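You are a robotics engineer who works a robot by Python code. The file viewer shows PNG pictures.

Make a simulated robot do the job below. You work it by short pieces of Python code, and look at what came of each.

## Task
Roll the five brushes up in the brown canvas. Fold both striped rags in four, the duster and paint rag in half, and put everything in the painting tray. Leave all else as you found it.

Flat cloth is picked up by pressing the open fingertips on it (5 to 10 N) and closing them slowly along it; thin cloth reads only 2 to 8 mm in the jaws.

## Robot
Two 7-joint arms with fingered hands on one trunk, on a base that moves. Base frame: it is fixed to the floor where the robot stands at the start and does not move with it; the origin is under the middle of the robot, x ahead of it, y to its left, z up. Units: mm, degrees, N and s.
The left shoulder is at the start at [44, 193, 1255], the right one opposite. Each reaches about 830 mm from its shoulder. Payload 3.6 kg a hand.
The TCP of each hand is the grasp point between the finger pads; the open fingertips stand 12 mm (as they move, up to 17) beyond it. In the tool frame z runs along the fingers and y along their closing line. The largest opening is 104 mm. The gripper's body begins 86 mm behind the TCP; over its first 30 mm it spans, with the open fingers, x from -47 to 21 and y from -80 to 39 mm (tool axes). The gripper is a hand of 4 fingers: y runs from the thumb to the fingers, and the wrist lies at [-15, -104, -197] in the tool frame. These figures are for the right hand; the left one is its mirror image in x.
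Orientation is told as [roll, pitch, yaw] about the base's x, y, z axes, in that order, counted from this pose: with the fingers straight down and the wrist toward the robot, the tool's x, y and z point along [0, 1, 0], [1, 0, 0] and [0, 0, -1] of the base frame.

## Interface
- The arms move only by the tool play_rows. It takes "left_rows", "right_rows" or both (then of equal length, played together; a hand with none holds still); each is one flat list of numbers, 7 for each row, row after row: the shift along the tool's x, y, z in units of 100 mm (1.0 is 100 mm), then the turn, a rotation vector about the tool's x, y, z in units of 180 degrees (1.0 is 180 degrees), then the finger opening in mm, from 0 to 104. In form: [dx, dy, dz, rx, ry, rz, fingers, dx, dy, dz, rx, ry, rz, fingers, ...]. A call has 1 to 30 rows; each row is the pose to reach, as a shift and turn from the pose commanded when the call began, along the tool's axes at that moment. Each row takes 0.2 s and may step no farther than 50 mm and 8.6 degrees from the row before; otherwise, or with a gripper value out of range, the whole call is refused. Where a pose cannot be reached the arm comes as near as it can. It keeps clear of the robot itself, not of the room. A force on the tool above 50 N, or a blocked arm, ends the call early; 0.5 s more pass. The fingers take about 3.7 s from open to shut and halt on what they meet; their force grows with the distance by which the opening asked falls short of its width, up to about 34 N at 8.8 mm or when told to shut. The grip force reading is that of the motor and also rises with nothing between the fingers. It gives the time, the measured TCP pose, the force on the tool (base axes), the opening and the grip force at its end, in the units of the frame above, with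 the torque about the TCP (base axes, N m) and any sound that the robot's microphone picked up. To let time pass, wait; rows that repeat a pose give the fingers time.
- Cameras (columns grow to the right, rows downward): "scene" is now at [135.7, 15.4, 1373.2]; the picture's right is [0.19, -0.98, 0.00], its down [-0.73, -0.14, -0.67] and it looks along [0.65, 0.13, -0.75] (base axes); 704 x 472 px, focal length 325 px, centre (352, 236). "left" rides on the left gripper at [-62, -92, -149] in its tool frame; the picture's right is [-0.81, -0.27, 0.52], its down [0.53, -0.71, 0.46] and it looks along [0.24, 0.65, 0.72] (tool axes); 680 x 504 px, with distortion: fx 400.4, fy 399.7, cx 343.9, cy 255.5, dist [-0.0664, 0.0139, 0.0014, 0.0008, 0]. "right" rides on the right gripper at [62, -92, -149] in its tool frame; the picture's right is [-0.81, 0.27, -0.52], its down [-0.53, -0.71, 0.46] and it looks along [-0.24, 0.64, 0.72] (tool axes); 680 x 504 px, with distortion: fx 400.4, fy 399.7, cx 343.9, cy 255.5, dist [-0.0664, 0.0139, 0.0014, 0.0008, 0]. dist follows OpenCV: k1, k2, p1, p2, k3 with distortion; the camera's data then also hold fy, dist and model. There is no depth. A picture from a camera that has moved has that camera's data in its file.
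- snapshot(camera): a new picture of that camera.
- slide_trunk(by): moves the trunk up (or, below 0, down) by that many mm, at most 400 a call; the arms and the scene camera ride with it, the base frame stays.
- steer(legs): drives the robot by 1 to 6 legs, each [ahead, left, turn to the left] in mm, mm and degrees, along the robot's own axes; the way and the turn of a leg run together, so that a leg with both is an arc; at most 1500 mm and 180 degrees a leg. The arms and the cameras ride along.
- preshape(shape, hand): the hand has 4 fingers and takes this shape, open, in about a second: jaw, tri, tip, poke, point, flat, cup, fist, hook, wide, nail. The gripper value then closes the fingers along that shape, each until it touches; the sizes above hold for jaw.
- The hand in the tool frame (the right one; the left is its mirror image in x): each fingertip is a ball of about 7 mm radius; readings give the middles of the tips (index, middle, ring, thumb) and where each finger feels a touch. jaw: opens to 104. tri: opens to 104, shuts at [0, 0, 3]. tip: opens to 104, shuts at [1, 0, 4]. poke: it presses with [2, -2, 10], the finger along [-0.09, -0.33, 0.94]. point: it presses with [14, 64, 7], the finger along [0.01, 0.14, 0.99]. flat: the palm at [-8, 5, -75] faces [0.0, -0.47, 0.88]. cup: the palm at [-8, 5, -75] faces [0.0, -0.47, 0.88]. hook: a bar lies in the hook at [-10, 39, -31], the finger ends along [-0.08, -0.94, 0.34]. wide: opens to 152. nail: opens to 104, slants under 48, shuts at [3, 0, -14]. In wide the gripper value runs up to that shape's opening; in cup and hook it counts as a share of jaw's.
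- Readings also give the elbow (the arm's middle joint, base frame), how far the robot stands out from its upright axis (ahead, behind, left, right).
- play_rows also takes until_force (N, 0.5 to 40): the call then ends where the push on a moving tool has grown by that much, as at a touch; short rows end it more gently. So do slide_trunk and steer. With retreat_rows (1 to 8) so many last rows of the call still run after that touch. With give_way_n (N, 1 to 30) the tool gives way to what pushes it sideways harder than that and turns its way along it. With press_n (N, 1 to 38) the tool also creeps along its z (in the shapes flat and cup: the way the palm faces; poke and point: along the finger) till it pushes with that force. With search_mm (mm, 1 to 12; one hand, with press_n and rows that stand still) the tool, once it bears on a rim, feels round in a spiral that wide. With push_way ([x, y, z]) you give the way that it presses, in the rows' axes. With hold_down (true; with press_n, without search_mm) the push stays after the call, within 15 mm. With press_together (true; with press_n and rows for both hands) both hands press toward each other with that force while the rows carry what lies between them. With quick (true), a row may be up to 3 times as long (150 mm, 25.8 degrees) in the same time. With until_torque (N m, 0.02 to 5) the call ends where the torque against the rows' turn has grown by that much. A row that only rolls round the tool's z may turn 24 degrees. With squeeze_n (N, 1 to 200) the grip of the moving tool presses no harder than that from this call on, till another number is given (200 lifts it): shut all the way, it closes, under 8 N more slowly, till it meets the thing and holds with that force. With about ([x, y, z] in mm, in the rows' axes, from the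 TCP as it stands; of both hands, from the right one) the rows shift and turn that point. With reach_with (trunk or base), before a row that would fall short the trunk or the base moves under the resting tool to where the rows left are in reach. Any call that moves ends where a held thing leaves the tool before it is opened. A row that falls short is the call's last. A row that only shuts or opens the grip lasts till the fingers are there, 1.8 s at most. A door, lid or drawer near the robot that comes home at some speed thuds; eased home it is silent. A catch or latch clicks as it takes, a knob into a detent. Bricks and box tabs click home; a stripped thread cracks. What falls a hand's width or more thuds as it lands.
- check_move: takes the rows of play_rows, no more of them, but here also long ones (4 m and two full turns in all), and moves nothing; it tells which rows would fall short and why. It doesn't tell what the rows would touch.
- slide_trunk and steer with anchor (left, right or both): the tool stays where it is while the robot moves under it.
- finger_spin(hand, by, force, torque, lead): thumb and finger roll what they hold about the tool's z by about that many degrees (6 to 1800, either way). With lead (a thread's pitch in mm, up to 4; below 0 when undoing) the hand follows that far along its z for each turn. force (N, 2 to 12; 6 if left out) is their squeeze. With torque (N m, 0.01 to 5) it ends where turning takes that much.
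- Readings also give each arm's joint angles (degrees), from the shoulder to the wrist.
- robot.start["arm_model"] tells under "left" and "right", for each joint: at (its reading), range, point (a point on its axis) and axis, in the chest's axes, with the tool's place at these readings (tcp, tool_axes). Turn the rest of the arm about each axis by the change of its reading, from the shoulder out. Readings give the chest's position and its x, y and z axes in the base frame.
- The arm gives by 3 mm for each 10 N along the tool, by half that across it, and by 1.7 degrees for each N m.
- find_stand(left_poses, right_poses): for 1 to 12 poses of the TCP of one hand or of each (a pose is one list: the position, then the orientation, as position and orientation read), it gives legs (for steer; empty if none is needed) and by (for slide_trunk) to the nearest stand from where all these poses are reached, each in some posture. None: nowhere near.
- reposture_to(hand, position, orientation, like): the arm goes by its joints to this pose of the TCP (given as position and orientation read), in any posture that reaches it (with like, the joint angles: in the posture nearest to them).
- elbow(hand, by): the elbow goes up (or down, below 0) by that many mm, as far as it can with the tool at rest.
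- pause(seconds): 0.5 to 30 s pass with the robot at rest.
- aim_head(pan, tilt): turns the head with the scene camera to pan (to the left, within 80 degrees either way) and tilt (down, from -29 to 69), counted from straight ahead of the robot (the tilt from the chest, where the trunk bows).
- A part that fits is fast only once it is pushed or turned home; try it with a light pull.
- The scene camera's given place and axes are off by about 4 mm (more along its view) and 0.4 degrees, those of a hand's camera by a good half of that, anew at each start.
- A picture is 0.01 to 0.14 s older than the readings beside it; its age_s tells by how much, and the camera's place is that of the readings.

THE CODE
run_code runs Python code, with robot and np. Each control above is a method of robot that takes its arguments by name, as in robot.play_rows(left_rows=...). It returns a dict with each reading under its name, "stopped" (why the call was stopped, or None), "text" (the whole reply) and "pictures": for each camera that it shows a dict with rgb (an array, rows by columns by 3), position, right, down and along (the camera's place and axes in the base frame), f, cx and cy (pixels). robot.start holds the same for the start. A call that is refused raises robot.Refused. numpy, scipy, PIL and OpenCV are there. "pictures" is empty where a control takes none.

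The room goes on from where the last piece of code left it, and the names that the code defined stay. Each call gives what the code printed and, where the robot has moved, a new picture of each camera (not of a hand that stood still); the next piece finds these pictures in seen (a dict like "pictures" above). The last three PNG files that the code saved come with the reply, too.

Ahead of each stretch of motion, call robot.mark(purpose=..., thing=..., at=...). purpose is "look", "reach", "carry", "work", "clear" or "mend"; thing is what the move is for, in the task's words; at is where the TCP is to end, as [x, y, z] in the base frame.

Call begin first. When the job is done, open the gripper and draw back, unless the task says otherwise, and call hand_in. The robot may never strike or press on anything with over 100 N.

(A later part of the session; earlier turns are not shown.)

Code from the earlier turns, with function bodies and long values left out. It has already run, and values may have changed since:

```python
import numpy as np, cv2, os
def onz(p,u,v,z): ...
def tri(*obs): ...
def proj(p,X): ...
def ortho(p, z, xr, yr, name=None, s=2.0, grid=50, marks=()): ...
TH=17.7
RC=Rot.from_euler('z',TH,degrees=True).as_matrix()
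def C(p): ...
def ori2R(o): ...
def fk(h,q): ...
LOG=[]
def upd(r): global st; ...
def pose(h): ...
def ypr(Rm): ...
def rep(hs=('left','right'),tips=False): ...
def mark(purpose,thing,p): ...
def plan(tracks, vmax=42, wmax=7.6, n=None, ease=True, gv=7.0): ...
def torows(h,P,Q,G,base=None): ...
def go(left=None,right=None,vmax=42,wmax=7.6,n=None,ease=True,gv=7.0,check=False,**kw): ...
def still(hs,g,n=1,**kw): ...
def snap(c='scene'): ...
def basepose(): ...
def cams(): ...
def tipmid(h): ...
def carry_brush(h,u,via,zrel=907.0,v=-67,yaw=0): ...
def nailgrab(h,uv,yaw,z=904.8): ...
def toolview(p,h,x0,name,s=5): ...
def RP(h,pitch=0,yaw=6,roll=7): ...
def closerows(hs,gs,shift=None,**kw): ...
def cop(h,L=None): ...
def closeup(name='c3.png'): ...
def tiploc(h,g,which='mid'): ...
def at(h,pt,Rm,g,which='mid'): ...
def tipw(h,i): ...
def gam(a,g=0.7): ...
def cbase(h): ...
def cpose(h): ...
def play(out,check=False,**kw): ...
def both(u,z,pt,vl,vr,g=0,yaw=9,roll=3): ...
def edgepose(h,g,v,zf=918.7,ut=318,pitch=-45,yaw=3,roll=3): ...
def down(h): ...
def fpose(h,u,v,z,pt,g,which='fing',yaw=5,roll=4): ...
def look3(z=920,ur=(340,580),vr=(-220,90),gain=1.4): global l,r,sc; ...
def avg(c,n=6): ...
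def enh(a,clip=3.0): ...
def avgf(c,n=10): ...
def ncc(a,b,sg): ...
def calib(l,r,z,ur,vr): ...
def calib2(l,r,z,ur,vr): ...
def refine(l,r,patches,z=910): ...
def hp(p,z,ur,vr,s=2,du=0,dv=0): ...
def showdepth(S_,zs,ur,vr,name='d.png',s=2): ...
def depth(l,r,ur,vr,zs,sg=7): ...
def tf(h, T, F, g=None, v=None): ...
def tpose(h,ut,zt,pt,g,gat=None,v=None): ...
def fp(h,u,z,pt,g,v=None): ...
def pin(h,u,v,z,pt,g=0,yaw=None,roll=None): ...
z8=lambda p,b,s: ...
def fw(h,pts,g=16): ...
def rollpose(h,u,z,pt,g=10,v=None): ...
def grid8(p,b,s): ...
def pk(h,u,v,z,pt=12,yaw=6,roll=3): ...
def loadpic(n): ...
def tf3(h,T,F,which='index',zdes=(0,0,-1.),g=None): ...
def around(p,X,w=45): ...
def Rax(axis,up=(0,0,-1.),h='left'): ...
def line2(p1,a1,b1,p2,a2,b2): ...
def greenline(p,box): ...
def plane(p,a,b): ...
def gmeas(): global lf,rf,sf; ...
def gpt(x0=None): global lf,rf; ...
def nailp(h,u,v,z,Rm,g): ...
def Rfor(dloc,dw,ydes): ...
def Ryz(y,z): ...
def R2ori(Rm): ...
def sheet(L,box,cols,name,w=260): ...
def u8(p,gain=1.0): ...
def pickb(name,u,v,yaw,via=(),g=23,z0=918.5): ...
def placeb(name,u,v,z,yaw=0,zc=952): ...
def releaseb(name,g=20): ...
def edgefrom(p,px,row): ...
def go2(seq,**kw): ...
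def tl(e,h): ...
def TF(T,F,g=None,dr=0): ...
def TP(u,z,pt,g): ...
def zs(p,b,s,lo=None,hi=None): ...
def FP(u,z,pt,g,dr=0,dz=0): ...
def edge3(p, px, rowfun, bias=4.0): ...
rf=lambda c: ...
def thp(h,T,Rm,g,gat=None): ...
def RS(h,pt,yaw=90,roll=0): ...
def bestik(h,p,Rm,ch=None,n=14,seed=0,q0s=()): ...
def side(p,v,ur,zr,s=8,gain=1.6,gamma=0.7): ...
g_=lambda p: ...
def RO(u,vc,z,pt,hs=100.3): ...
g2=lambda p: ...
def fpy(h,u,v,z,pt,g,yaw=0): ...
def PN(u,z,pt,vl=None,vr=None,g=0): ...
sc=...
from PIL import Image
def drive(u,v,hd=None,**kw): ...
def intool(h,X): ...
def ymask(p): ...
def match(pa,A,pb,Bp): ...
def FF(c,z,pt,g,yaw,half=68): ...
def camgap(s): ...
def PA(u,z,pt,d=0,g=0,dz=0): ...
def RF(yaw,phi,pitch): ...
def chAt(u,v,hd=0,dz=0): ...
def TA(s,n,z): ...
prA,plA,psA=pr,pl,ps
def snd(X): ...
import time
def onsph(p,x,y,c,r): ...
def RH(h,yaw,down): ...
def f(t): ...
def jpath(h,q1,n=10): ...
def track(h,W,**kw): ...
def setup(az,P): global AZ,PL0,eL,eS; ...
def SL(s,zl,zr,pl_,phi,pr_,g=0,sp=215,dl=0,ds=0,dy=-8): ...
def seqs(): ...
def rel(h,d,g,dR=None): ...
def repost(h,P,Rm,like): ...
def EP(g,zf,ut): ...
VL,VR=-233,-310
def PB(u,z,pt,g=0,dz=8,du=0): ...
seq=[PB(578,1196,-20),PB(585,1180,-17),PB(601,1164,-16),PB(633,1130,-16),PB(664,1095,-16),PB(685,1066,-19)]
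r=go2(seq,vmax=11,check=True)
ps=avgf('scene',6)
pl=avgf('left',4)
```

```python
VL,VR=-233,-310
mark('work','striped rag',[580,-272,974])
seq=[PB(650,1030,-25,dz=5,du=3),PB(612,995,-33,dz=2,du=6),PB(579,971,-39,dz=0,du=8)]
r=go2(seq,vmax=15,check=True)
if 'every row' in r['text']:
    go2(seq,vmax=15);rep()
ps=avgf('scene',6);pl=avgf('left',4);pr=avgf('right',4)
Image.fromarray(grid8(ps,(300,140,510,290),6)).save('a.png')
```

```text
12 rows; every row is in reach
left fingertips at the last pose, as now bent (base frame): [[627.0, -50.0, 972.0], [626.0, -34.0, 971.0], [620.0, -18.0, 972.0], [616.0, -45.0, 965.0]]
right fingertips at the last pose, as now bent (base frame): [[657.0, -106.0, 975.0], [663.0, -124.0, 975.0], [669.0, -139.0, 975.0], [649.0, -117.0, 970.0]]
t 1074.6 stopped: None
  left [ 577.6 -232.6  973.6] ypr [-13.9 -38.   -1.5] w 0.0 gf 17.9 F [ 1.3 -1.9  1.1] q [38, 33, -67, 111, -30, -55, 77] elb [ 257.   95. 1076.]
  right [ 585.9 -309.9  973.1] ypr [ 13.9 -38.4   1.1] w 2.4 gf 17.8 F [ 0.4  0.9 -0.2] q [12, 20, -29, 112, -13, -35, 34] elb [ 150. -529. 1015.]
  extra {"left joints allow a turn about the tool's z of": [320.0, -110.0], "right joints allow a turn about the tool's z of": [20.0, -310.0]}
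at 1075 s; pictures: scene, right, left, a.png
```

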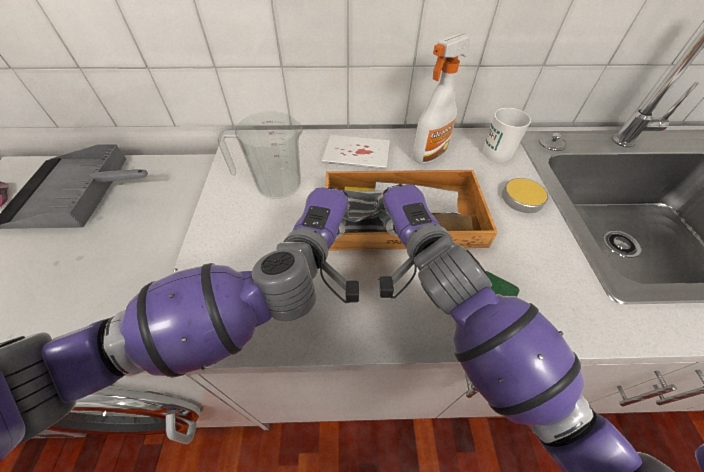

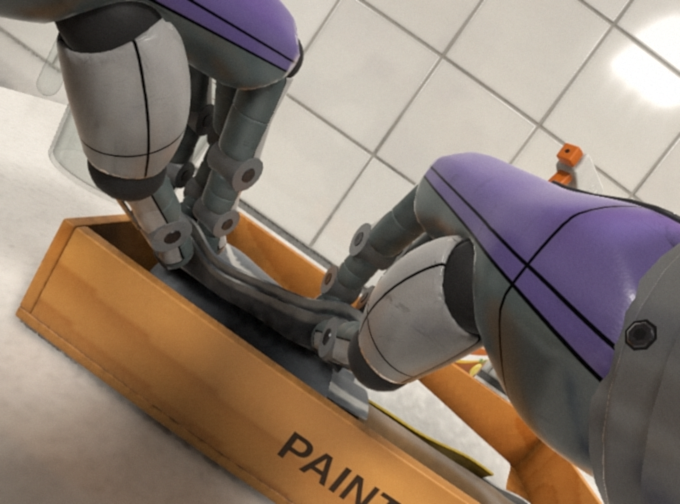

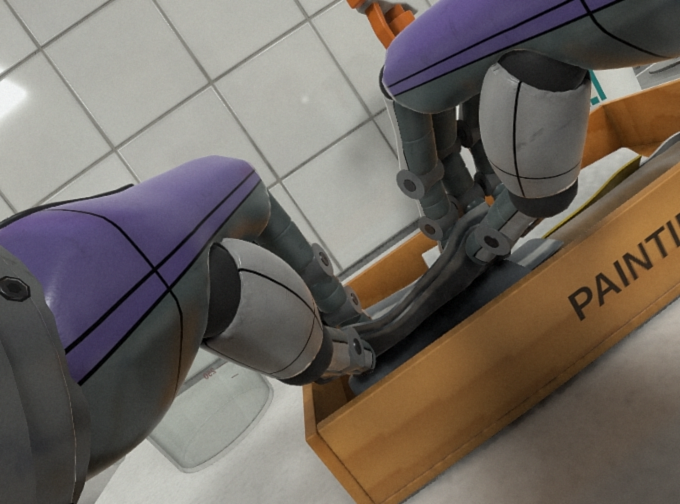

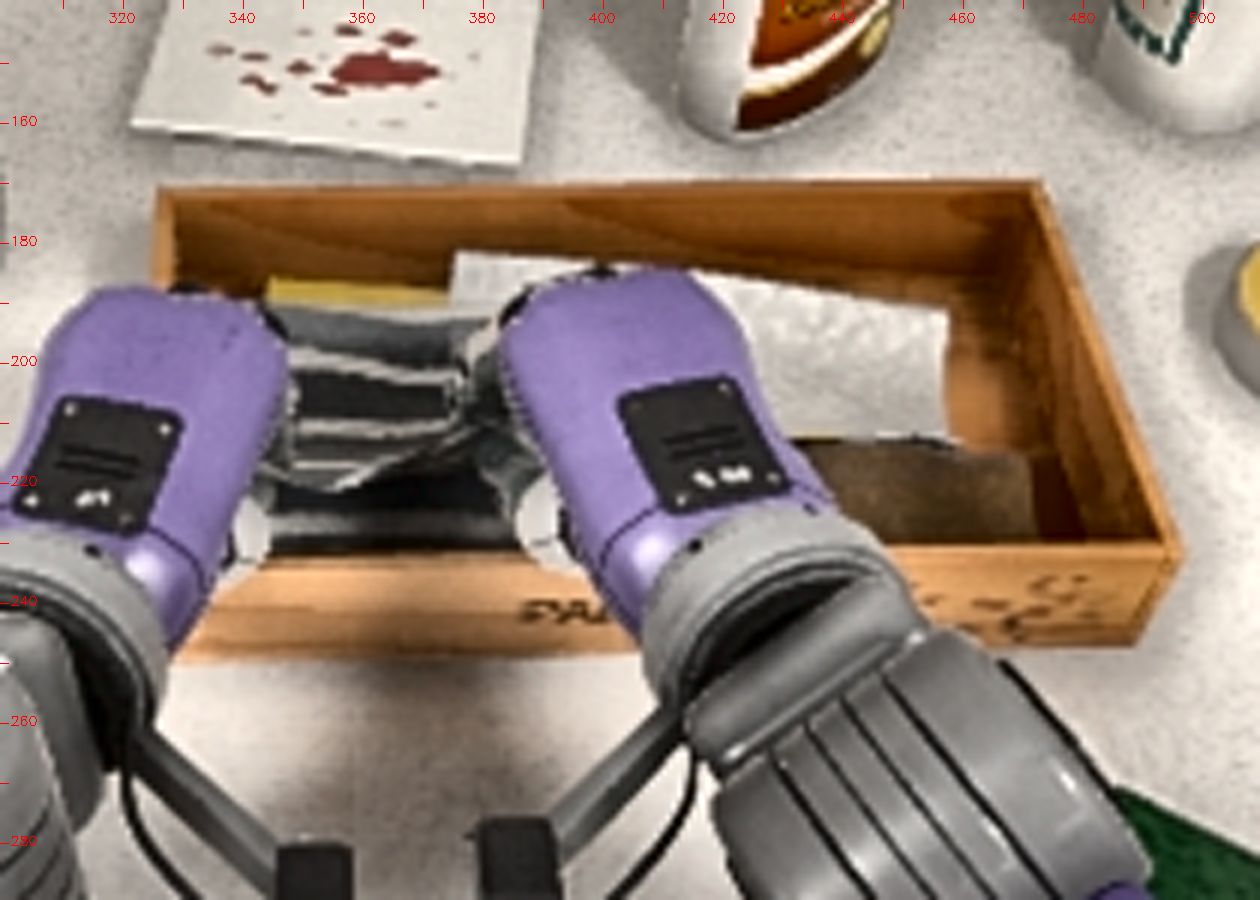

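```python
mark('clear','striped rag',[560,-272,1075])
go2([PB(579,973,-39,8,0,8),PB(579,976,-39,18,0,8)],n=4)
s1=PB(565,988,-39,22,0,8);s2=PB(550,1012,-33,28,0,6);VL,VR=-215,-325;s3=PB(560,1075,-12,36,0,0)
go2([s1,s2,s3],vmax=16);rep()
ps=avgf('scene',6);pl=avgf('left',4);pr=avgf('right',4)
Image.fromarray(grid8(ps,(300,140,510,290),6)).save('a.png')
```

```text
t 1078.1 stopped: None
  left [ 559.3 -214.5 1077.6] ypr [-11.  -11.5  -7.7] w 36.4 gf 0.0 F [ 0.4 -0.8  0.8] q [57, 35, -56, 122, 27, -81, 60] elb [ 327.  106. 1147.]
  right [ 559.2 -326.2 1077.3] ypr [ 11.7 -12.    7.9] w 33.2 gf 0.1 F [ 0.4 -0.1 -0.1] q [36, 24, -26, 124, 24, -86, 31] elb [ 262. -552. 1066.]
  extra {"left joints allow a turn about the tool's z of": [220.0, -110.0], "right joints allow a turn about the tool's z of": [60.0, -220.0]}
at 1078 s; pictures: scene, right, left, a.png
```

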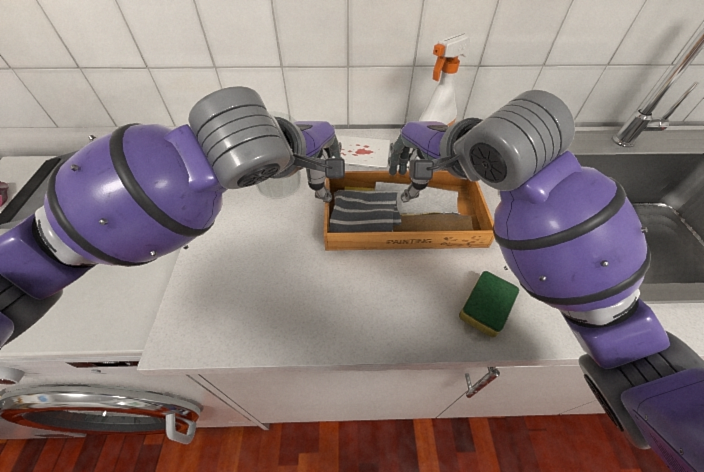

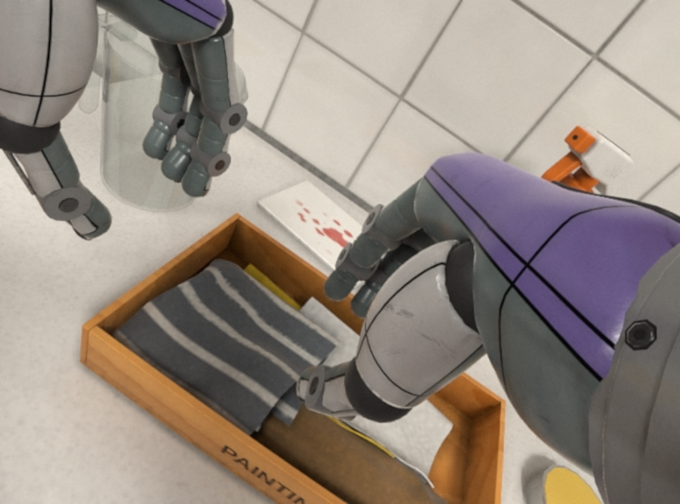

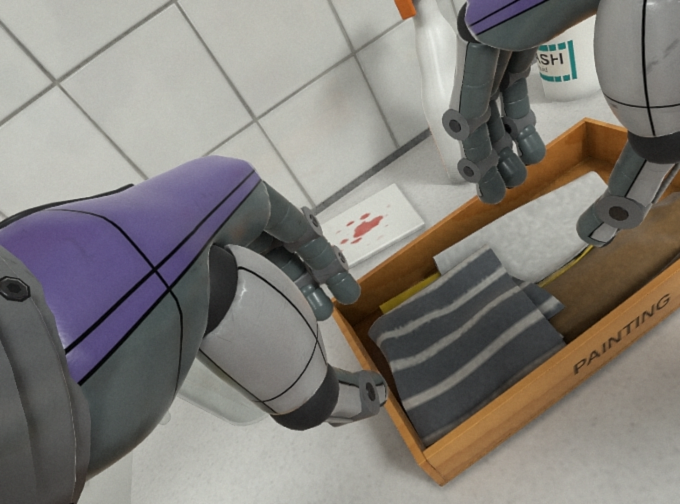

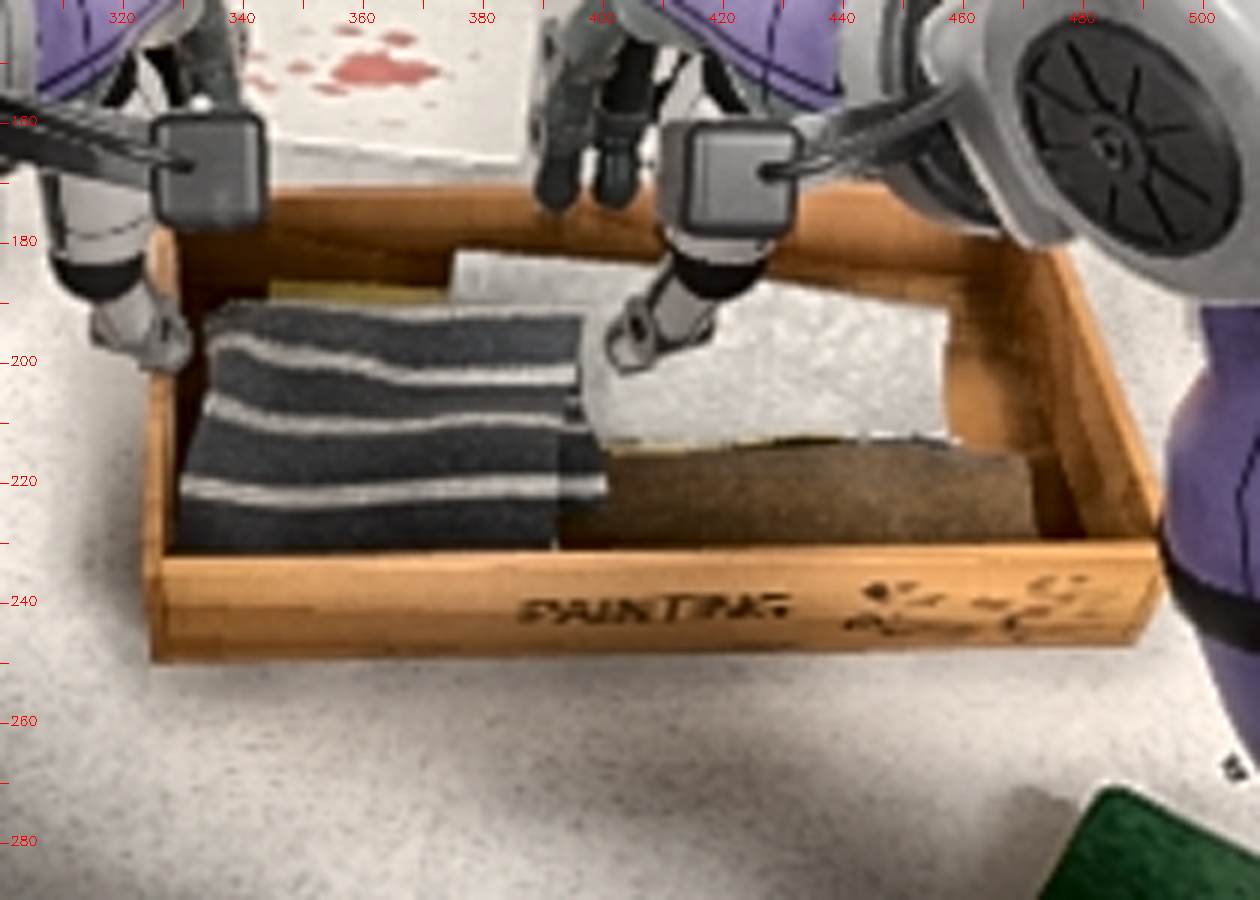

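```python
rep(tips=True);print(basepose())
p=avgf('scene',4);Image.fromarray(u8(p)['rgb'] if isinstance(u8(p),dict) else u8(p)).save('s.png')
```

```text
t 1078.1 stopped: None
  left [ 559.3 -214.5 1077.6] ypr [-11.  -11.5  -7.7] w 36.4 gf 0.0 F [ 0.4 -0.8  0.8] q [57, 35, -56, 122, 27, -81, 60] elb [ 327.  106. 1147.]
    tips [[-6.7, 25.3, 4.0], [9.8, 24.7, 4.1], [27.7, 25.5, 1.0], [0.3, -25.8, 3.5]] -> [[582.8, -226.4, 1079.6], [585.8, -210.3, 1077.3], [589.9, -192.6, 1078.1], [535.1, -210.0, 1069.0]] {}
  right [ 559.2 -326.2 1077.3] ypr [ 11.7 -12.    7.9] w 33.2 gf 0.1 F [ 0.4 -0.1 -0.1] q [36, 24, -26, 124, 24, -86, 31] elb [ 262. -552. 1066.]
    tips [[6.2, 25.3, 4.0], [-11.3, 25.1, 3.1], [-26.8, 24.6, 0.2], [0.4, -25.6, 3.5]] -> [[582.7, -314.5, 1079.5], [586.4, -331.5, 1078.0], [588.9, -347.1, 1078.6], [535.2, -330.2, 1068.6]] {}
  extra {"left joints allow a turn about the tool's z of": [220.0, -110.0], "right joints allow a turn about the tool's z of": [60.0, -220.0]}
(np.float64(100.6), np.float64(-242.4), -0.6)
at 1078 s; pictures: s.png
```

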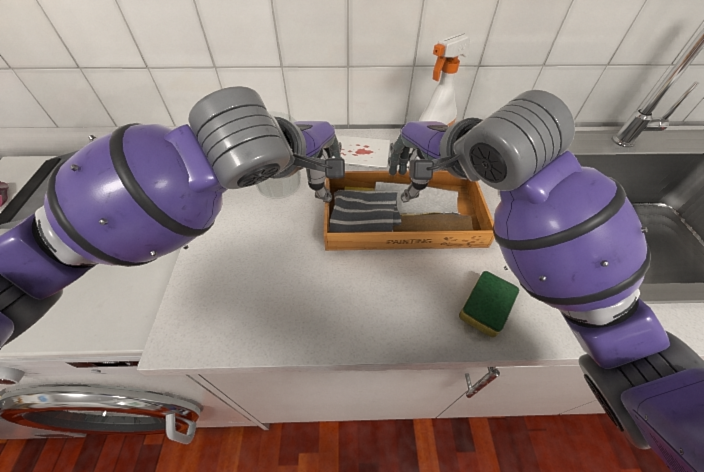

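```python
last=None
for i,r in enumerate(LOG):
    if 'robot x, y, heading' in r and r['clock']>700:
        x,y,hd=r['robot x, y, heading'];p=C([x,y,0])
        s=(round(p[0]),round(p[1]),round(hd-TH))
        L=C(r['left_position']).round().astype(int).tolist() if 'left_position' in r else None
        Rr=C(r['right_position']).round().astype(int).tolist() if 'right_position' in r else None
        print(i,r['clock'],s,'L',L,ypr(RC.T@ori2R(r['left_orientation'])).round().astype(int).tolist() if L else None,round(r.get('left_gripper_width',-1)),'R',Rr,ypr(RC.T@ori2R(r['right_orientation'])).round().astype(int).tolist() if Rr else None,round(r.get('right_gripper_width',-1)))
print(LOG[-1]['text'])
```

```text
54, 954] [-90, -25, 0] 20 R [587, -444, 954] [90, -25, 0] 22
334 833.4 (133, -356, 0) L [585, -212, 1025] [-90, -24, 0] 25 R [586, -499, 1026] [90, -24, 0] 25
335 834.7 (133, -356, 0) L [628, -223, 1012] [-90, -16, 0] 21 R [627, -487, 1012] [90, -16, 0] 20
336 837.7 (133, -356, 0) L [510, -169, 1030] [-10, -20, -3] 40 R [510, -541, 1029] [10, -20, 3] 37
337 843.4 (23, 256, 1) L [398, 447, 1030] [-9, -20, -3] 40 R [403, 75, 1029] [11, -20, 3] 37
338 845.7 (23, 256, 1) L [409, 324, 876] [8, 6, -4] 40 R [447, 176, 875] [18, 6, 4] 38
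339 846.6 (23, 255, 1) L [409, 325, 873] [8, 6, -4] 40 R [447, 176, 872] [18, 6, 4] 38
340 847.9 (23, 256, 1) L [409, 325, 866] [8, 6, -4] 40 R [446, 177, 866] [18, 6, 4] 39
341 851.4 (23, 255, 1) L [356, 327, 865] [-6, 6, -2] 40 R [355, 171, 865] [6, 6, 2] 40
342 854.5 (23, 255, 1) L [365, 326, 852] [-7, -44, 3] 18 R [365, 173, 851] [7, -44, -3] 16
343 856.9 (23, 255, 1) L [357, 326, 861] [-8, -45, 3] 0 R [358, 173, 860] [7, -45, -3] 8
344 858.0 (23, 255, 1) L [357, 326, 861] [-8, -45, 3] 0 R [358, 173, 860] [7, -45, -3] 4
345 861.6 (23, 255, 1) L [490, 327, 1168] [-5, -18, 0] 0 R [490, 174, 1169] [5, -18, 0] 3
346 868.2 (119, -322, 0) L [593, -264, 1169] [-7, -18, 0] 0 R [589, -417, 1168] [4, -18, 0] 3
347 871.7 (119, -322, 0) L [697, -252, 1021] [-6, -18, 0] 0 R [698, -405, 1021] [5, -18, 0] 3
348 874.1 (119, -322, 0) L [620, -251, 1107] [-5, -15, -1] 0 R [620, -405, 1107] [5, -15, 0] 3
349 878.2 (119, -322, 0) L [686, -252, 1021] [-5, -18, 0] 0 R [686, -405, 1021] [5, -18, 1] 3
350 880.4 (119, -322, 0) L [627, -252, 955] [-6, -38, 2] 0 R [627, -405, 954] [6, -38, -2] 3
351 881.7 (119, -322, 0) L [626, -251, 958] [-6, -38, 2] 19 R [626, -406, 959] [7, -38, -2] 18
352 883.9 (119, -322, 0) L [600, -252, 1063] [-5, -10, -1] 40 R [600, -406, 1063] [5, -10, 1] 40
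353 886.4 (102, -94, -1) L [577, -23, 1063] [-5, -10, -1] 40 R [577, -176, 1063] [5, -10, 1] 40
354 892.3 (19, 521, 0) L [497, 592, 1063] [-5, -10, -1] 40 R [498, 438, 1063] [5, -10, 1] 40
355 894.4 (19, 521, 0) L [457, 637, 873] [-25, 6, -4] 41 R [413, 507, 873] [-13, 6, 4] 40
356 895.3 (19, 521, 0) L [460, 633, 865] [-25, 6, -4] 41 R [416, 504, 866] [-13, 6, 4] 40
357 898.8 (19, 521, 0) L [355, 617, 866] [-6, 6, -3] 41 R [354, 479, 866] [6, 6, 4] 40
358 901.7 (19, 521, 0) L [365, 617, 851] [-7, -45, 3] 17 R [366, 480, 851] [7, -45, -2] 18
359 903.1 (19, 521, 0) L [357, 618, 860] [-7, -45, 3] 0 R [357, 479, 861] [7, -45, -3] 0
360 904.4 (19, 521, 0) L [357, 618, 860] [-7, -45, 3] 0 R [357, 479, 861] [7, -45, -3] 0
361 907.7 (19, 521, 0) L [487, 616, 1153] [-5, -18, 0] 0 R [487, 482, 1153] [5, -18, 0] 0
362 918.0 (105, -419, -2) L [576, -340, 1153] [-7, -18, 0] 0 R [571, -473, 1153] [3, -18, 1] 0
363 923.0 (105, -418, -2) L [687, -329, 1017] [-5, -18, 0] 0 R [687, -463, 1015] [6, -18, 0] 0
364 925.1 (105, -418, -2) L [631, -327, 959] [-6, -38, 1] 0 R [631, -462, 958] [6, -38, -2] 0
365 926.6 (105, -418, -2) L [630, -327, 962] [-6, -38, 2] 17 R [630, -463, 962] [6, -38, -2] 18
366 929.0 (105, -418, -2) L [596, -318, 1063] [-5, -10, -1] 37 R [595, -466, 1063] [5, -10, 2] 40
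367 935.1 (51, 187, 0) L [539, 308, 1063] [-3, -10, -1] 37 R [544, 160, 1063] [7, -10, 2] 40
368 938.1 (47, 421, 0) L [536, 539, 1063] [-3, -10, -1] 37 R [541, 391, 1063] [7, -10, 2] 40
369 940.5 (47, 421, 0) L [536, 539, 1063] [-3, -10, -1] 37 R [630, 255, 889] [-57, -36, 38] 51
370 942.4 (47, 421, 0) L [536, 539, 1063] [-3, -10, -1] 37 R [660, 248, 876] [-57, -35, 38] 21
371 944.8 (47, 421, 0) L [536, 539, 1063] [-3, -10, -1] 37 R [660, 248, 876] [-57, -35, 38] 6
372 948.8 (47, 421, 0) L [536, 539, 1063] [-3, -10, -1] 37 R [518, 341, 1194] [6, -22, 0] 6
373 959.2 (47, 421, 0) L [536, 539, 1063] [-3, -10, -1] 37 R [518, 341, 1194] [6, -22, 0] 6
374 964.5 (47, 421, 0) L [558, 468, 1026] [-33, 0, -75] 38 R [453, 400, 1195] [120, -20, 0] 6
375 970.0 (47, 421, 0) L [529, 437, 1033] [-33, 0, -75] 23 R [453, 400, 1195] [120, -20, 0] 6
376 973.3 (47, 421, 0) L [526, 441, 1013] [-1, 0, -2] 23 R [452, 400, 1195] [120, -20, 0] 4
377 976.8 (47, 421, 0) L [528, 437, 1033] [-33, 0, -75] 23 R [453, 400, 1195] [120, -20, 0] 2
379 987.8 (47, 421, 0) L [502, 393, 1011] [-33, 0, -75] 23 R [453, 400, 1195] [120, -20, 0] 2
380 993.5 (47, 421, 0) L [502, 393, 1011] [-33, 0, -75] 0 R [453, 400, 1195] [120, -20, 0] 2
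381 997.1 (47, 421, 0) L [534, 443, 1027] [-33, 0, -75] 29 R [453, 400, 1195] [120, -20, 0] 2
382 1002.4 (47, 421, 0) L [506, 586, 1050] [5, 0, -86] 29 R [574, 460, 1328] [8, -38, 0] 0
383 1010.3 (47, 421, 0) L [508, 405, 1112] [-162, -62, 180] 29 R [574, 460, 1328] [8, -38, 0] 0
384 1012.6 (47, 421, 0) L [550, 412, 1142] [-166, -53, 180] 28 R [574, 460, 1328] [8, -38, 0] 0
385 1014.7 (47, 421, 0) L [549, 416, 1145] [-166, -53, 180] 0 R [574, 460, 1328] [8, -38, 0] 0
386 1015.5 (47, 421, 0) L [549, 416, 1145] [-166, -53, 180] 0 R [574, 460, 1328] [8, -38, 0] 0
387 1020.6 (47, 421, 0) L [467, 536, 1160] [18, -50, -56] 0 R [637, 429, 1162] [60, -22, 0] 0
388 1025.7 (5, 227, 0) L [421, 342, 1159] [18, -50, -56] 0 R [590, 235, 1161] [59, -22, 0] 0
389 1032.8 (5, 227, 0) L [428, 414, 974] [12, -46, -46] 0 R [621, 325, 966] [57, -22, 0] 0
390 1035.9 (5, 227, 0) L [378, 338, 873] [-21, -45, -6] 0 R [566, 246, 872] [57, -38, 0] 0
391 1037.2 (5, 227, 0) L [375, 336, 876] [-21, -45, -6] 18 R [567, 245, 878] [57, -38, 0] 16
392 1039.3 (5, 227, 0) L [363, 369, 938] [-22, -25, -7] 36 R [515, 229, 948] [36, -22, 3] 35
393 1041.3 (17, 337, 0) L [373, 485, 938] [-22, -25, -7] 36 R [526, 346, 947] [37, -22, 3] 35
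394 1044.0 (17, 337, 0) L [403, 447, 919] [-37, 0, -10] 36 R [526, 345, 947] [37, -22, 3] 35
395 1046.4 (17, 337, 0) L [396, 418, 878] [-37, 6, -11] 40 R [362, 348, 879] [-15, 6, 11] 40
396 1047.5 (17, 337, 0) L [397, 417, 868] [-38, 6, -11] 40 R [363, 347, 868] [-15, 6, 11] 40
397 1051.0 (17, 337, 0) L [355, 367, 868] [-11, 6, -11] 40 R [355, 290, 869] [11, 6, 11] 40
398 1053.8 (17, 337, 0) L [365, 367, 851] [-15, -44, 1] 18 R [365, 290, 853] [15, -44, 0] 20
399 1055.1 (17, 337, 0) L [358, 367, 861] [-15, -44, 1] 0 R [358, 291, 861] [16, -44, -1] 6
400 1056.1 (17, 337, 0) L [358, 367, 861] [-15, -44, 1] 0 R [357, 291, 862] [16, -44, -1] 4
401 1060.0 (17, 337, 0) L [504, 369, 1215] [-12, -21, -6] 0 R [503, 289, 1214] [12, -21, 5] 2
402 1066.3 (101, -243, -1) L [589, -223, 1215] [-13, -22, -6] 0 R [587, -303, 1215] [11, -21, 5] 2
403 1071.7 (101, -242, -1) L [684, -232, 1069] [-12, -19, -6] 0 R [684, -309, 1061] [12, -18, 6] 2
404 1074.6 (101, -242, -1) L [578, -233, 974] [-14, -38, -2] 0 R [586, -310, 973] [14, -38, 1] 2
405 1075.8 (101, -242, -1) L [578, -232, 978] [-14, -38, -1] 19 R [585, -310, 978] [14, -38, 1] 17
406 1078.1 (101, -242, -1) L [559, -214, 1078] [-11, -12, -8] 36 R [559, -326, 1077] [12, -12, 8] 33
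clock: 1078.1
left_position: [598.0, -34.3, 1077.6]
left_orientation: [-7.7, -11.5, 6.7]
left_force: [0.6, -0.7, 0.8]
left_moment: [0.09, 0.14, 0.08]
left_gripper_width: 36.4
left_grip_force: 0.0
left_shape: jaw
left_fingertips: [[-6.7, 25.3, 4.0], [9.8, 24.7, 4.1], [27.7, 25.5, 1.0], [0.3, -25.8, 3.5]]
left_joint angles: [57.3, 34.7, -56.3, 122.4, 26.6, -81.1, 59.6]
left_elbow: [279.0, 200.0, 1147.0]
right_position: [631.9, -140.7, 1077.3]
right_orientation: [7.9, -12.0, 29.4]
right_force: [0.4, 0.0, -0.1]
right_moment: [0.0, 0.0, 0.05]
right_gripper_width: 33.2
right_grip_force: 0.1
right_shape: jaw
right_fingertips: [[6.2, 25.3, 4.0], [-11.3, 25.1, 3.1], [-26.8, 24.6, 0.2], [0.4, -25.6, 3.5]]
right_joint angles: [35.9, 23.9, -26.0, 123.9, 24.4, -86.5, 30.6]
right_elbow: [417.0, -446.0, 1066.0]
left joints allow a turn about the tool's z of: [220.0, -110.0]
right joints allow a turn about the tool's z of: [60.0, -220.0]
trunk travel left (down, up): [-532.0, 4.0]
robot x, y, heading: [169.5, -200.3, 17.1]
stands out: [520.0, 260.0, 420.0, 380.0]
chest position: [155.3, -204.1, 1312.8]
chest axes: [[0.9481, 0.288, -0.1346], [-0.2906, 0.9568, 0.0], [0.1288, 0.0391, 0.9909]]
head pan, tilt: [0.0, 52.0]
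at 1078 s; pictures: none, as the robot has not moved
```

```python
out=[]
for k,v in list(globals().items()):
    if isinstance(v,dict) and 'rgb' in v and 'position' in v:
        uv=proj(v,[700,670,860])[0];H,W=v['rgb'].shape[:2]
        if 20<uv[0]<W-20 and 20<uv[1]<H-20:
            out.append((round(float(np.linalg.norm(np.array(v['position'])-[700,670,860]))),k,np.round(v['position']).tolist(),uv.round().tolist(),W))
for o in sorted(out)[:30]: print(o)
```

```text
(603, 'plA', [417.0, 255.0, 1193.0], [175.0, 458.0], 680)
(918, 'sc', [104.0, 257.0, 1424.0], [192.0, 185.0], 704)
(931, 'psA', [136.0, 191.0, 1425.0], [154.0, 197.0], 704)
(1005, 'p3', [118.0, 31.0, 1373.0], [298.0, 137.0], 704)
(1204, 'pr0', [317.0, -465.0, 978.0], [360.0, 289.0], 680)
at 1078 s; pictures: none, as the robot has not moved
```

```python
a=ortho(u8(sc),858,(520,900),(480,860),'a.png',s=2.2)
b=ortho(u8(plA),858,(520,900),(480,860),'b.png',s=2.2)
Image.fromarray(u8(sc)['rgb']).resize((1056,708)).save('c.png')
```

```text
at 1078 s; pictures: a.png, b.png, c.png
```

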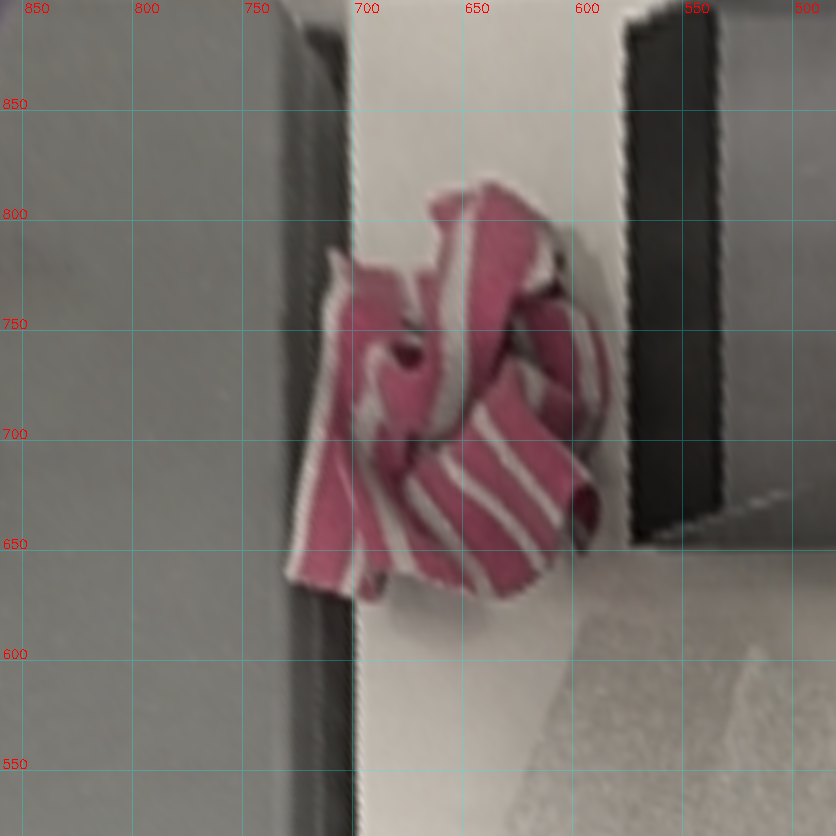

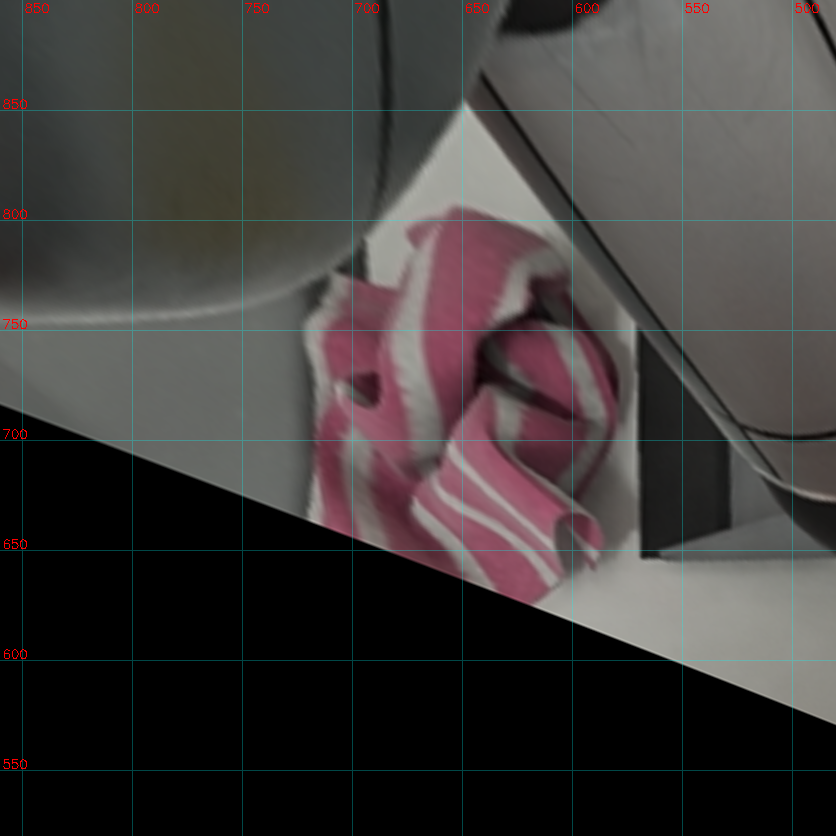

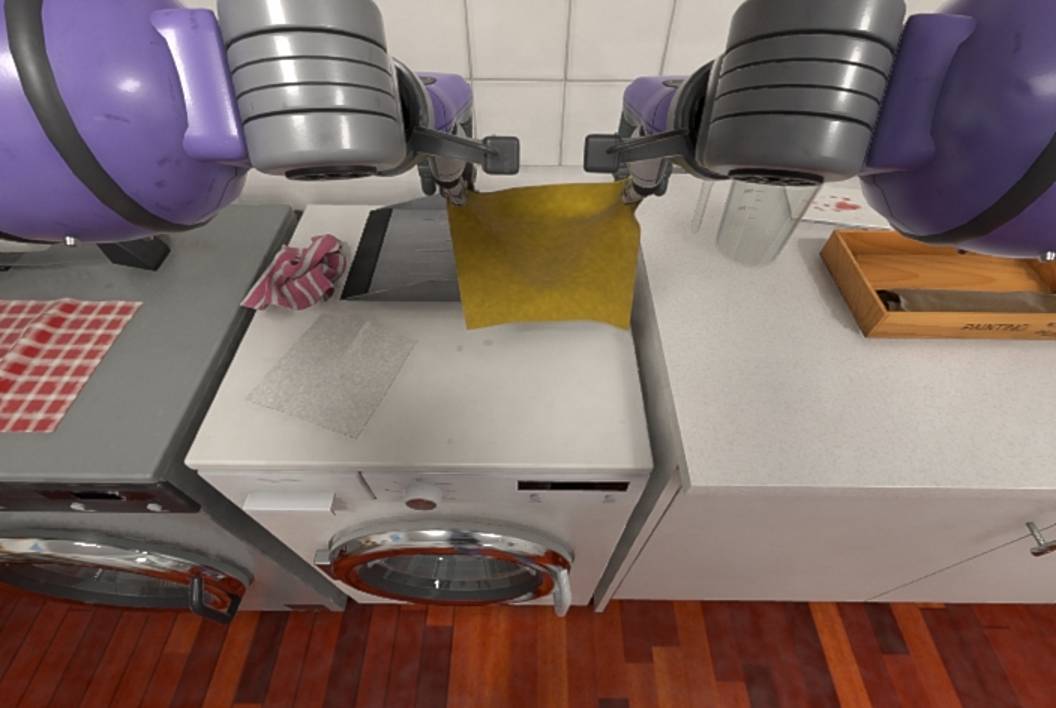

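```python
mark('reach','pink striped rag',(504,690,1078))
drive(45,660,0);rep()
```

```text
[-60.32417161042995, 902.0965105350509, 0.6] None (np.float64(47.8), np.float64(699.5), 0.2)
t 1086.5 stopped: None
  left [ 505.2  731.1 1077.8] ypr [-10.2 -11.7  -7.7] w 36.4 gf 0.0 F [ 0.2 -0.7  0.7] q [57, 35, -56, 122, 26, -81, 60] elb [ 269. 1047. 1147.]
  right [ 506.3  619.6 1077.7] ypr [ 12.5 -12.1   7.8] w 33.2 gf 0.0 F [0.2 0.2 0.3] q [36, 24, -26, 124, 24, -86, 31] elb [ 211.  389. 1066.]
at 1086 s; pictures: scene, right, left
```

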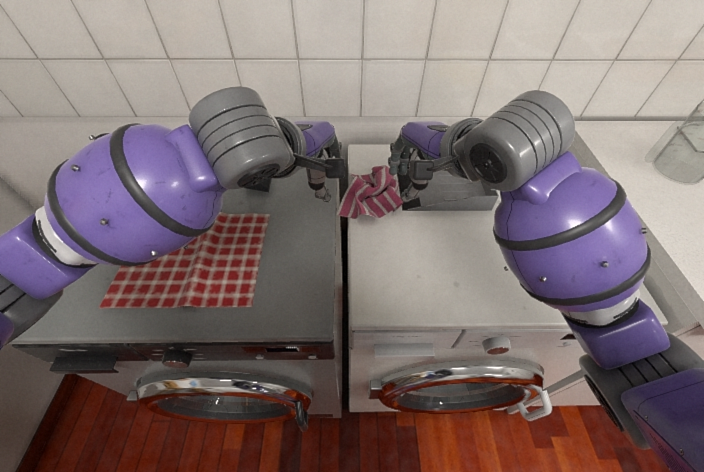

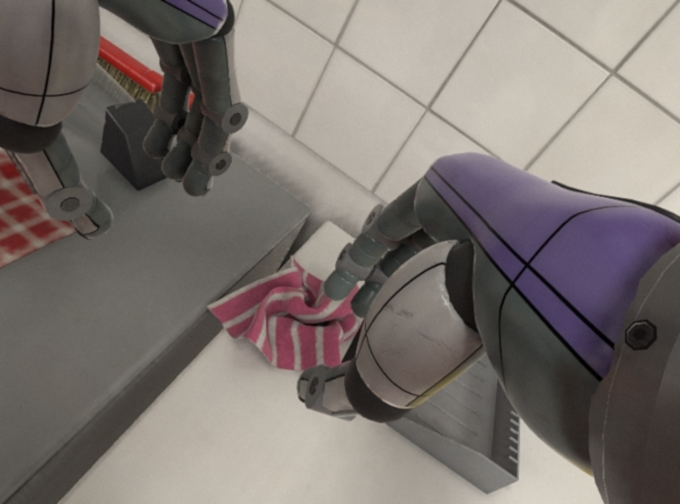

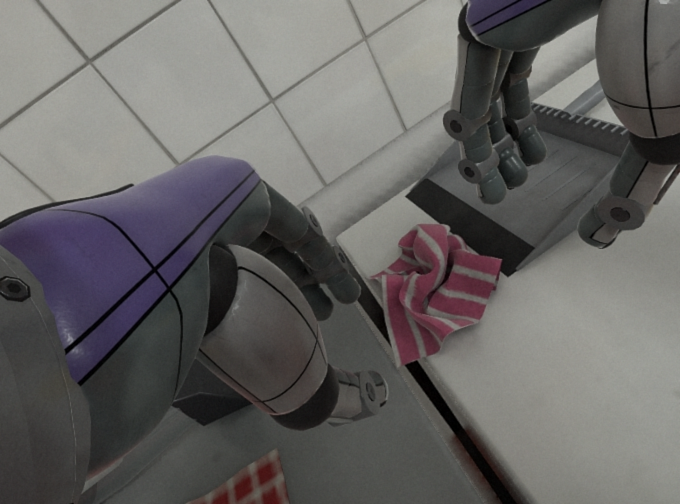

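```python
ps1=avgf('scene',10);pl1=avgf('left',10);pr1=avgf('right',10)
def zz(p,b,s,gain=1.3,gamma=0.8):
    a=p['rgb'][b[1]:b[3],b[0]:b[2]].astype(np.float32)
    a=cv2.resize(a,None,fx=s,fy=s,interpolation=cv2.INTER_CUBIC)
    a=a+0.8*(a-cv2.GaussianBlur(a,(0,0),s*0.9))
    a=(np.clip(a*gain/255,0,1)**gamma*255).astype(np.uint8).copy()
    for u in range((b[0]//10+1)*10,b[2],10):
        cv2.line(a,(int((u-b[0]+.5)*s),0),(int((u-b[0]+.5)*s),8),(255,0,0),1)
        if u%20==0: cv2.putText(a,str(u),(int((u-b[0])*s)-12,22),0,0.45,(255,0,0),1)
    for v in range((b[1]//10+1)*10,b[3],10):
        cv2.line(a,(0,int((v-b[1]+.5)*s)),(8,int((v-b[1]+.5)*s)),(255,0,0),1)
        if v%20==0: cv2.putText(a,str(v),(10,int((v-b[1])*s)+5),0,0.45,(255,0,0),1)
    return a
Image.fromarray(zz(ps1,(325,150,420,235),10,1.1)).save('a.png')
Image.fromarray(zz(pl1,(355,210,520,380),6,1.6)).save('b.png')
Image.fromarray(zz(pr1,(195,240,375,390),6,1.2)).save('c.png')
```

```text
at 1086 s; pictures: a.png, b.png, c.png
```

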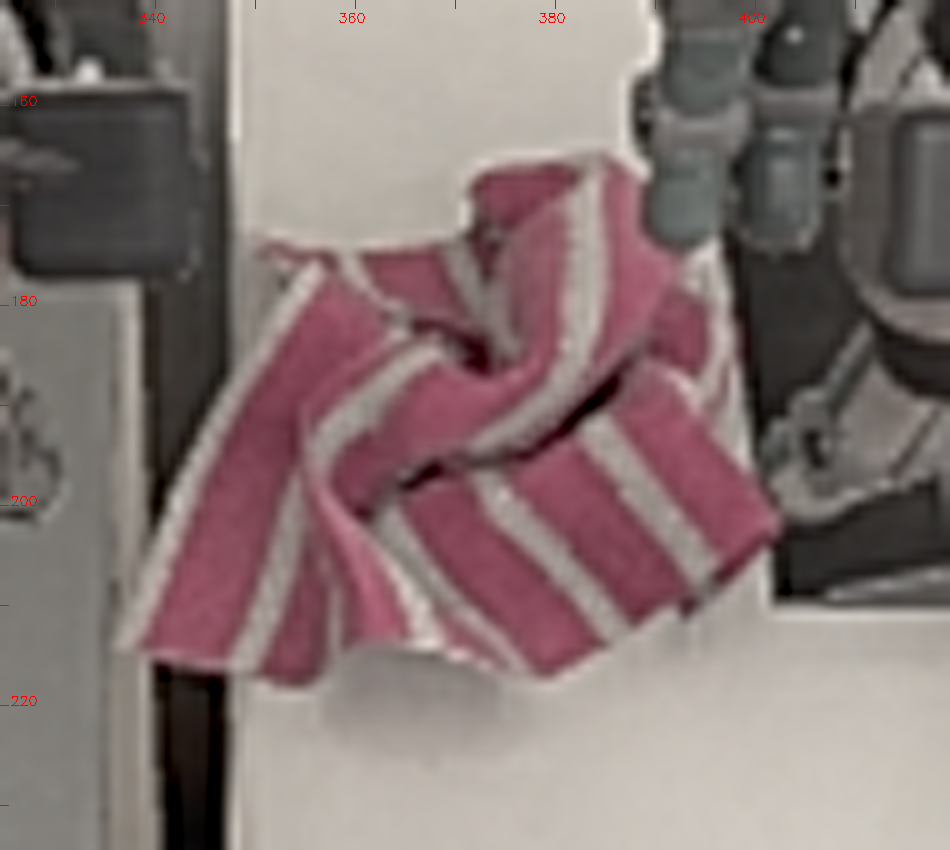

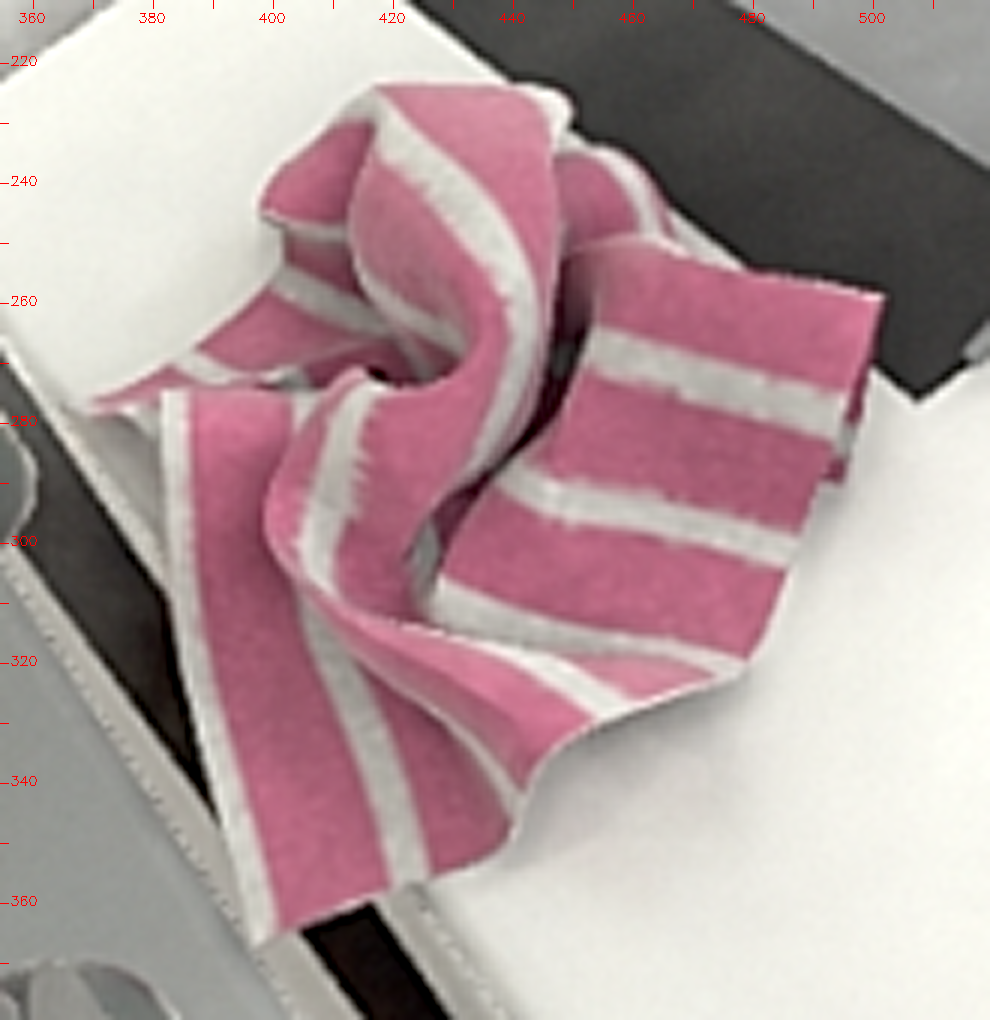

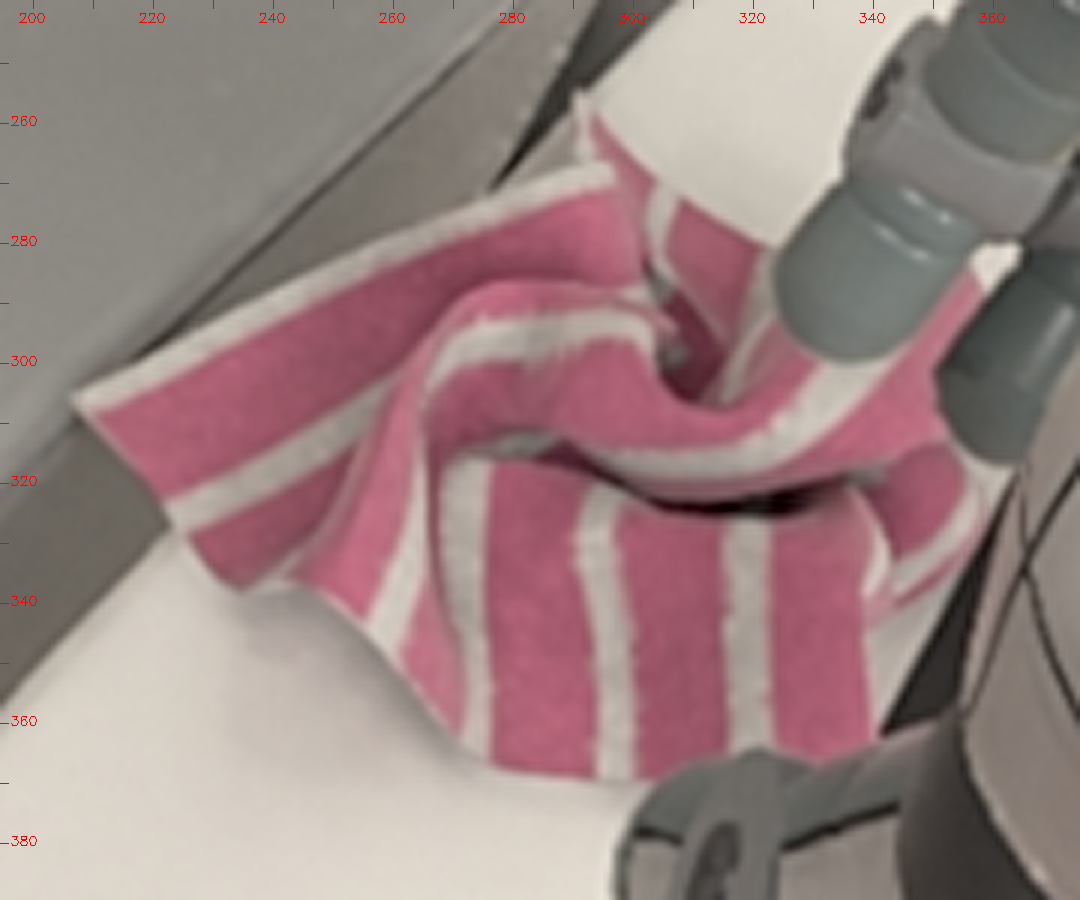

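```python
Lp=[(396,367),(423,357),(441,344),(457,328),(476,321),(487,301),(494,281),(501.5,259),(494,290),(382,275),(368,277)]
Rp=[(206.5,306.5),(223,326),(241,337),(258,345),(274,365),(297,369.5),None,None,None,(295,267),(291,254)]
Sp=[(335.5,214.3),(348.5,216),(357.5,214.5),(367,214),(376,216.5),(386,213),(395,208),(402.3,202.5),(392.7,211),(356,175.5),(349.5,173.5)]
for a,b,c in zip(Lp,Rp,Sp):
    print('LS',tri((pl1,*a),(ps1,*c)), 'LR',tri((pl1,*a),(pr1,*b)) if b else '')
for p,pts in((pl1,[(507,276.5)]),(ps1,[(401.5,210)])):
    print('dustpan corner',onz(p,*pts[0],851))
print('washer edge',onz(pl1,416,360,851),onz(pl1,436,380,851),'dryer',onz(pl1,404,365,851),onz(pl1,413,380,851))
print(tri((pl1,507,276.5),(ps1,401.5,210)))
```

```text
LS (array([621. , 734.3, 872.7]), [0.5, 0.5]) LR (array([640. , 735.3, 848.1]), [1.0, 1.0])
LS (array([602.8, 705.6, 887.3]), [0.5, 0.5]) LR (array([626.2, 705.4, 856.3]), [1.5, 1.5])
LS (array([590.7, 686.1, 905.7]), [0.5, 0.5]) LR (array([623.6, 682.7, 862.1]), [2.1, 2.1])
LS (array([603.9, 664.4, 893. ]), [0.1, 0.1]) LR (array([615. , 662.3, 880.6]), [1.8, 1.8])
LS (array([606.5, 644.1, 881.5]), [0.2, 0.2]) LR (array([626.9, 638.4, 854. ]), [1.1, 1.1])
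LS (array([624.5, 620. , 873.1]), [0.2, 0.2]) LR (array([636. , 616.1, 858.8]), [0.9, 0.9])
LS (array([644.1, 597.6, 868.4]), [0.4, 0.4]) LR 
LS (array([644. , 582.4, 888.8]), [1.1, 1.1]) LR 
LS (array([638.2, 603.2, 864.1]), [0.8, 0.8]) LR 
LS (array([729.6, 688.6, 889.8]), [2.2, 2.2]) LR (array([741.2, 688.9, 878.5]), [1.5, 1.5])
LS (array([758. , 703.9, 872.8]), [0.8, 0.8]) LR (array([755.7, 704.1, 877.6]), [2.8, 2.8])
dustpan corner [652.12379399 578.40716746 851.        ]
dustpan corner [654.24839308 579.17304456 851.        ]
washer edge [629.83093247 713.23783227 851.        ] [597.29160357 707.99698056 851.        ] dryer [633.09082689 726.75005471 851.        ] [611.94669474 727.25437235 851.        ]
(array([646.3, 581.1, 859.1]), [0.4, 0.4])
at 1086 s; pictures: none, as the robot has not moved
```

```python
for nm,p,g in(('a',pl1,1.5),('b',pr1,1.1),('c',ps1,1.1)):
    ortho(u8(p,g),851,(540,780),(550,780),nm+'.png',s=4,grid=20)
    print(np.round(p['position']))
for a,b,c in zip(Lp,Rp,Sp):
    if b: print(tri((pr1,*b),(ps1,*c)),tri((pl1,*a),(pr1,*b),(ps1,*c)))
```

```text
[ 376.  712. 1211.]
[ 377.  633. 1211.]
[ 127.  698. 1425.]
(array([642.3, 736. , 847.9]), [0.8, 0.8]) (array([638.6, 735.3, 851.2]), [1.7, 0.9, 1.5])
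(array([625.2, 705. , 861.3]), [0.7, 0.7]) (array([621.9, 705. , 863.7]), [2.3, 1.3, 1.5])
(array([626.1, 683.6, 864.4]), [1.6, 1.6]) (array([618. , 683.3, 872. ]), [3.3, 2.2, 2.8])
(array([625.3, 663.2, 869.3]), [0.2, 0.2]) (array([615.6, 662.7, 879.8]), [1.9, 1.9, 0.9])
(array([630.2, 639.8, 853.1]), [1.8, 1.8]) (array([622.1, 640.2, 862. ]), [1.7, 1.9, 2.4])
(array([641.4, 616.5, 853.9]), [0.8, 0.8]) (array([633.5, 617.3, 862.6]), [1.2, 1.2, 1.3])
(array([733.3, 687.5, 888.4]), [0.5, 0.5]) (array([737.9, 688.3, 882.7]), [2.5, 0.6, 1.9])
(array([753.9, 703.6, 880.1]), [2.0, 2.0]) (array([754.5, 703.9, 878.1]), [2.4, 3.2, 0.9])
at 1086 s; pictures: a.png, b.png, c.png
```

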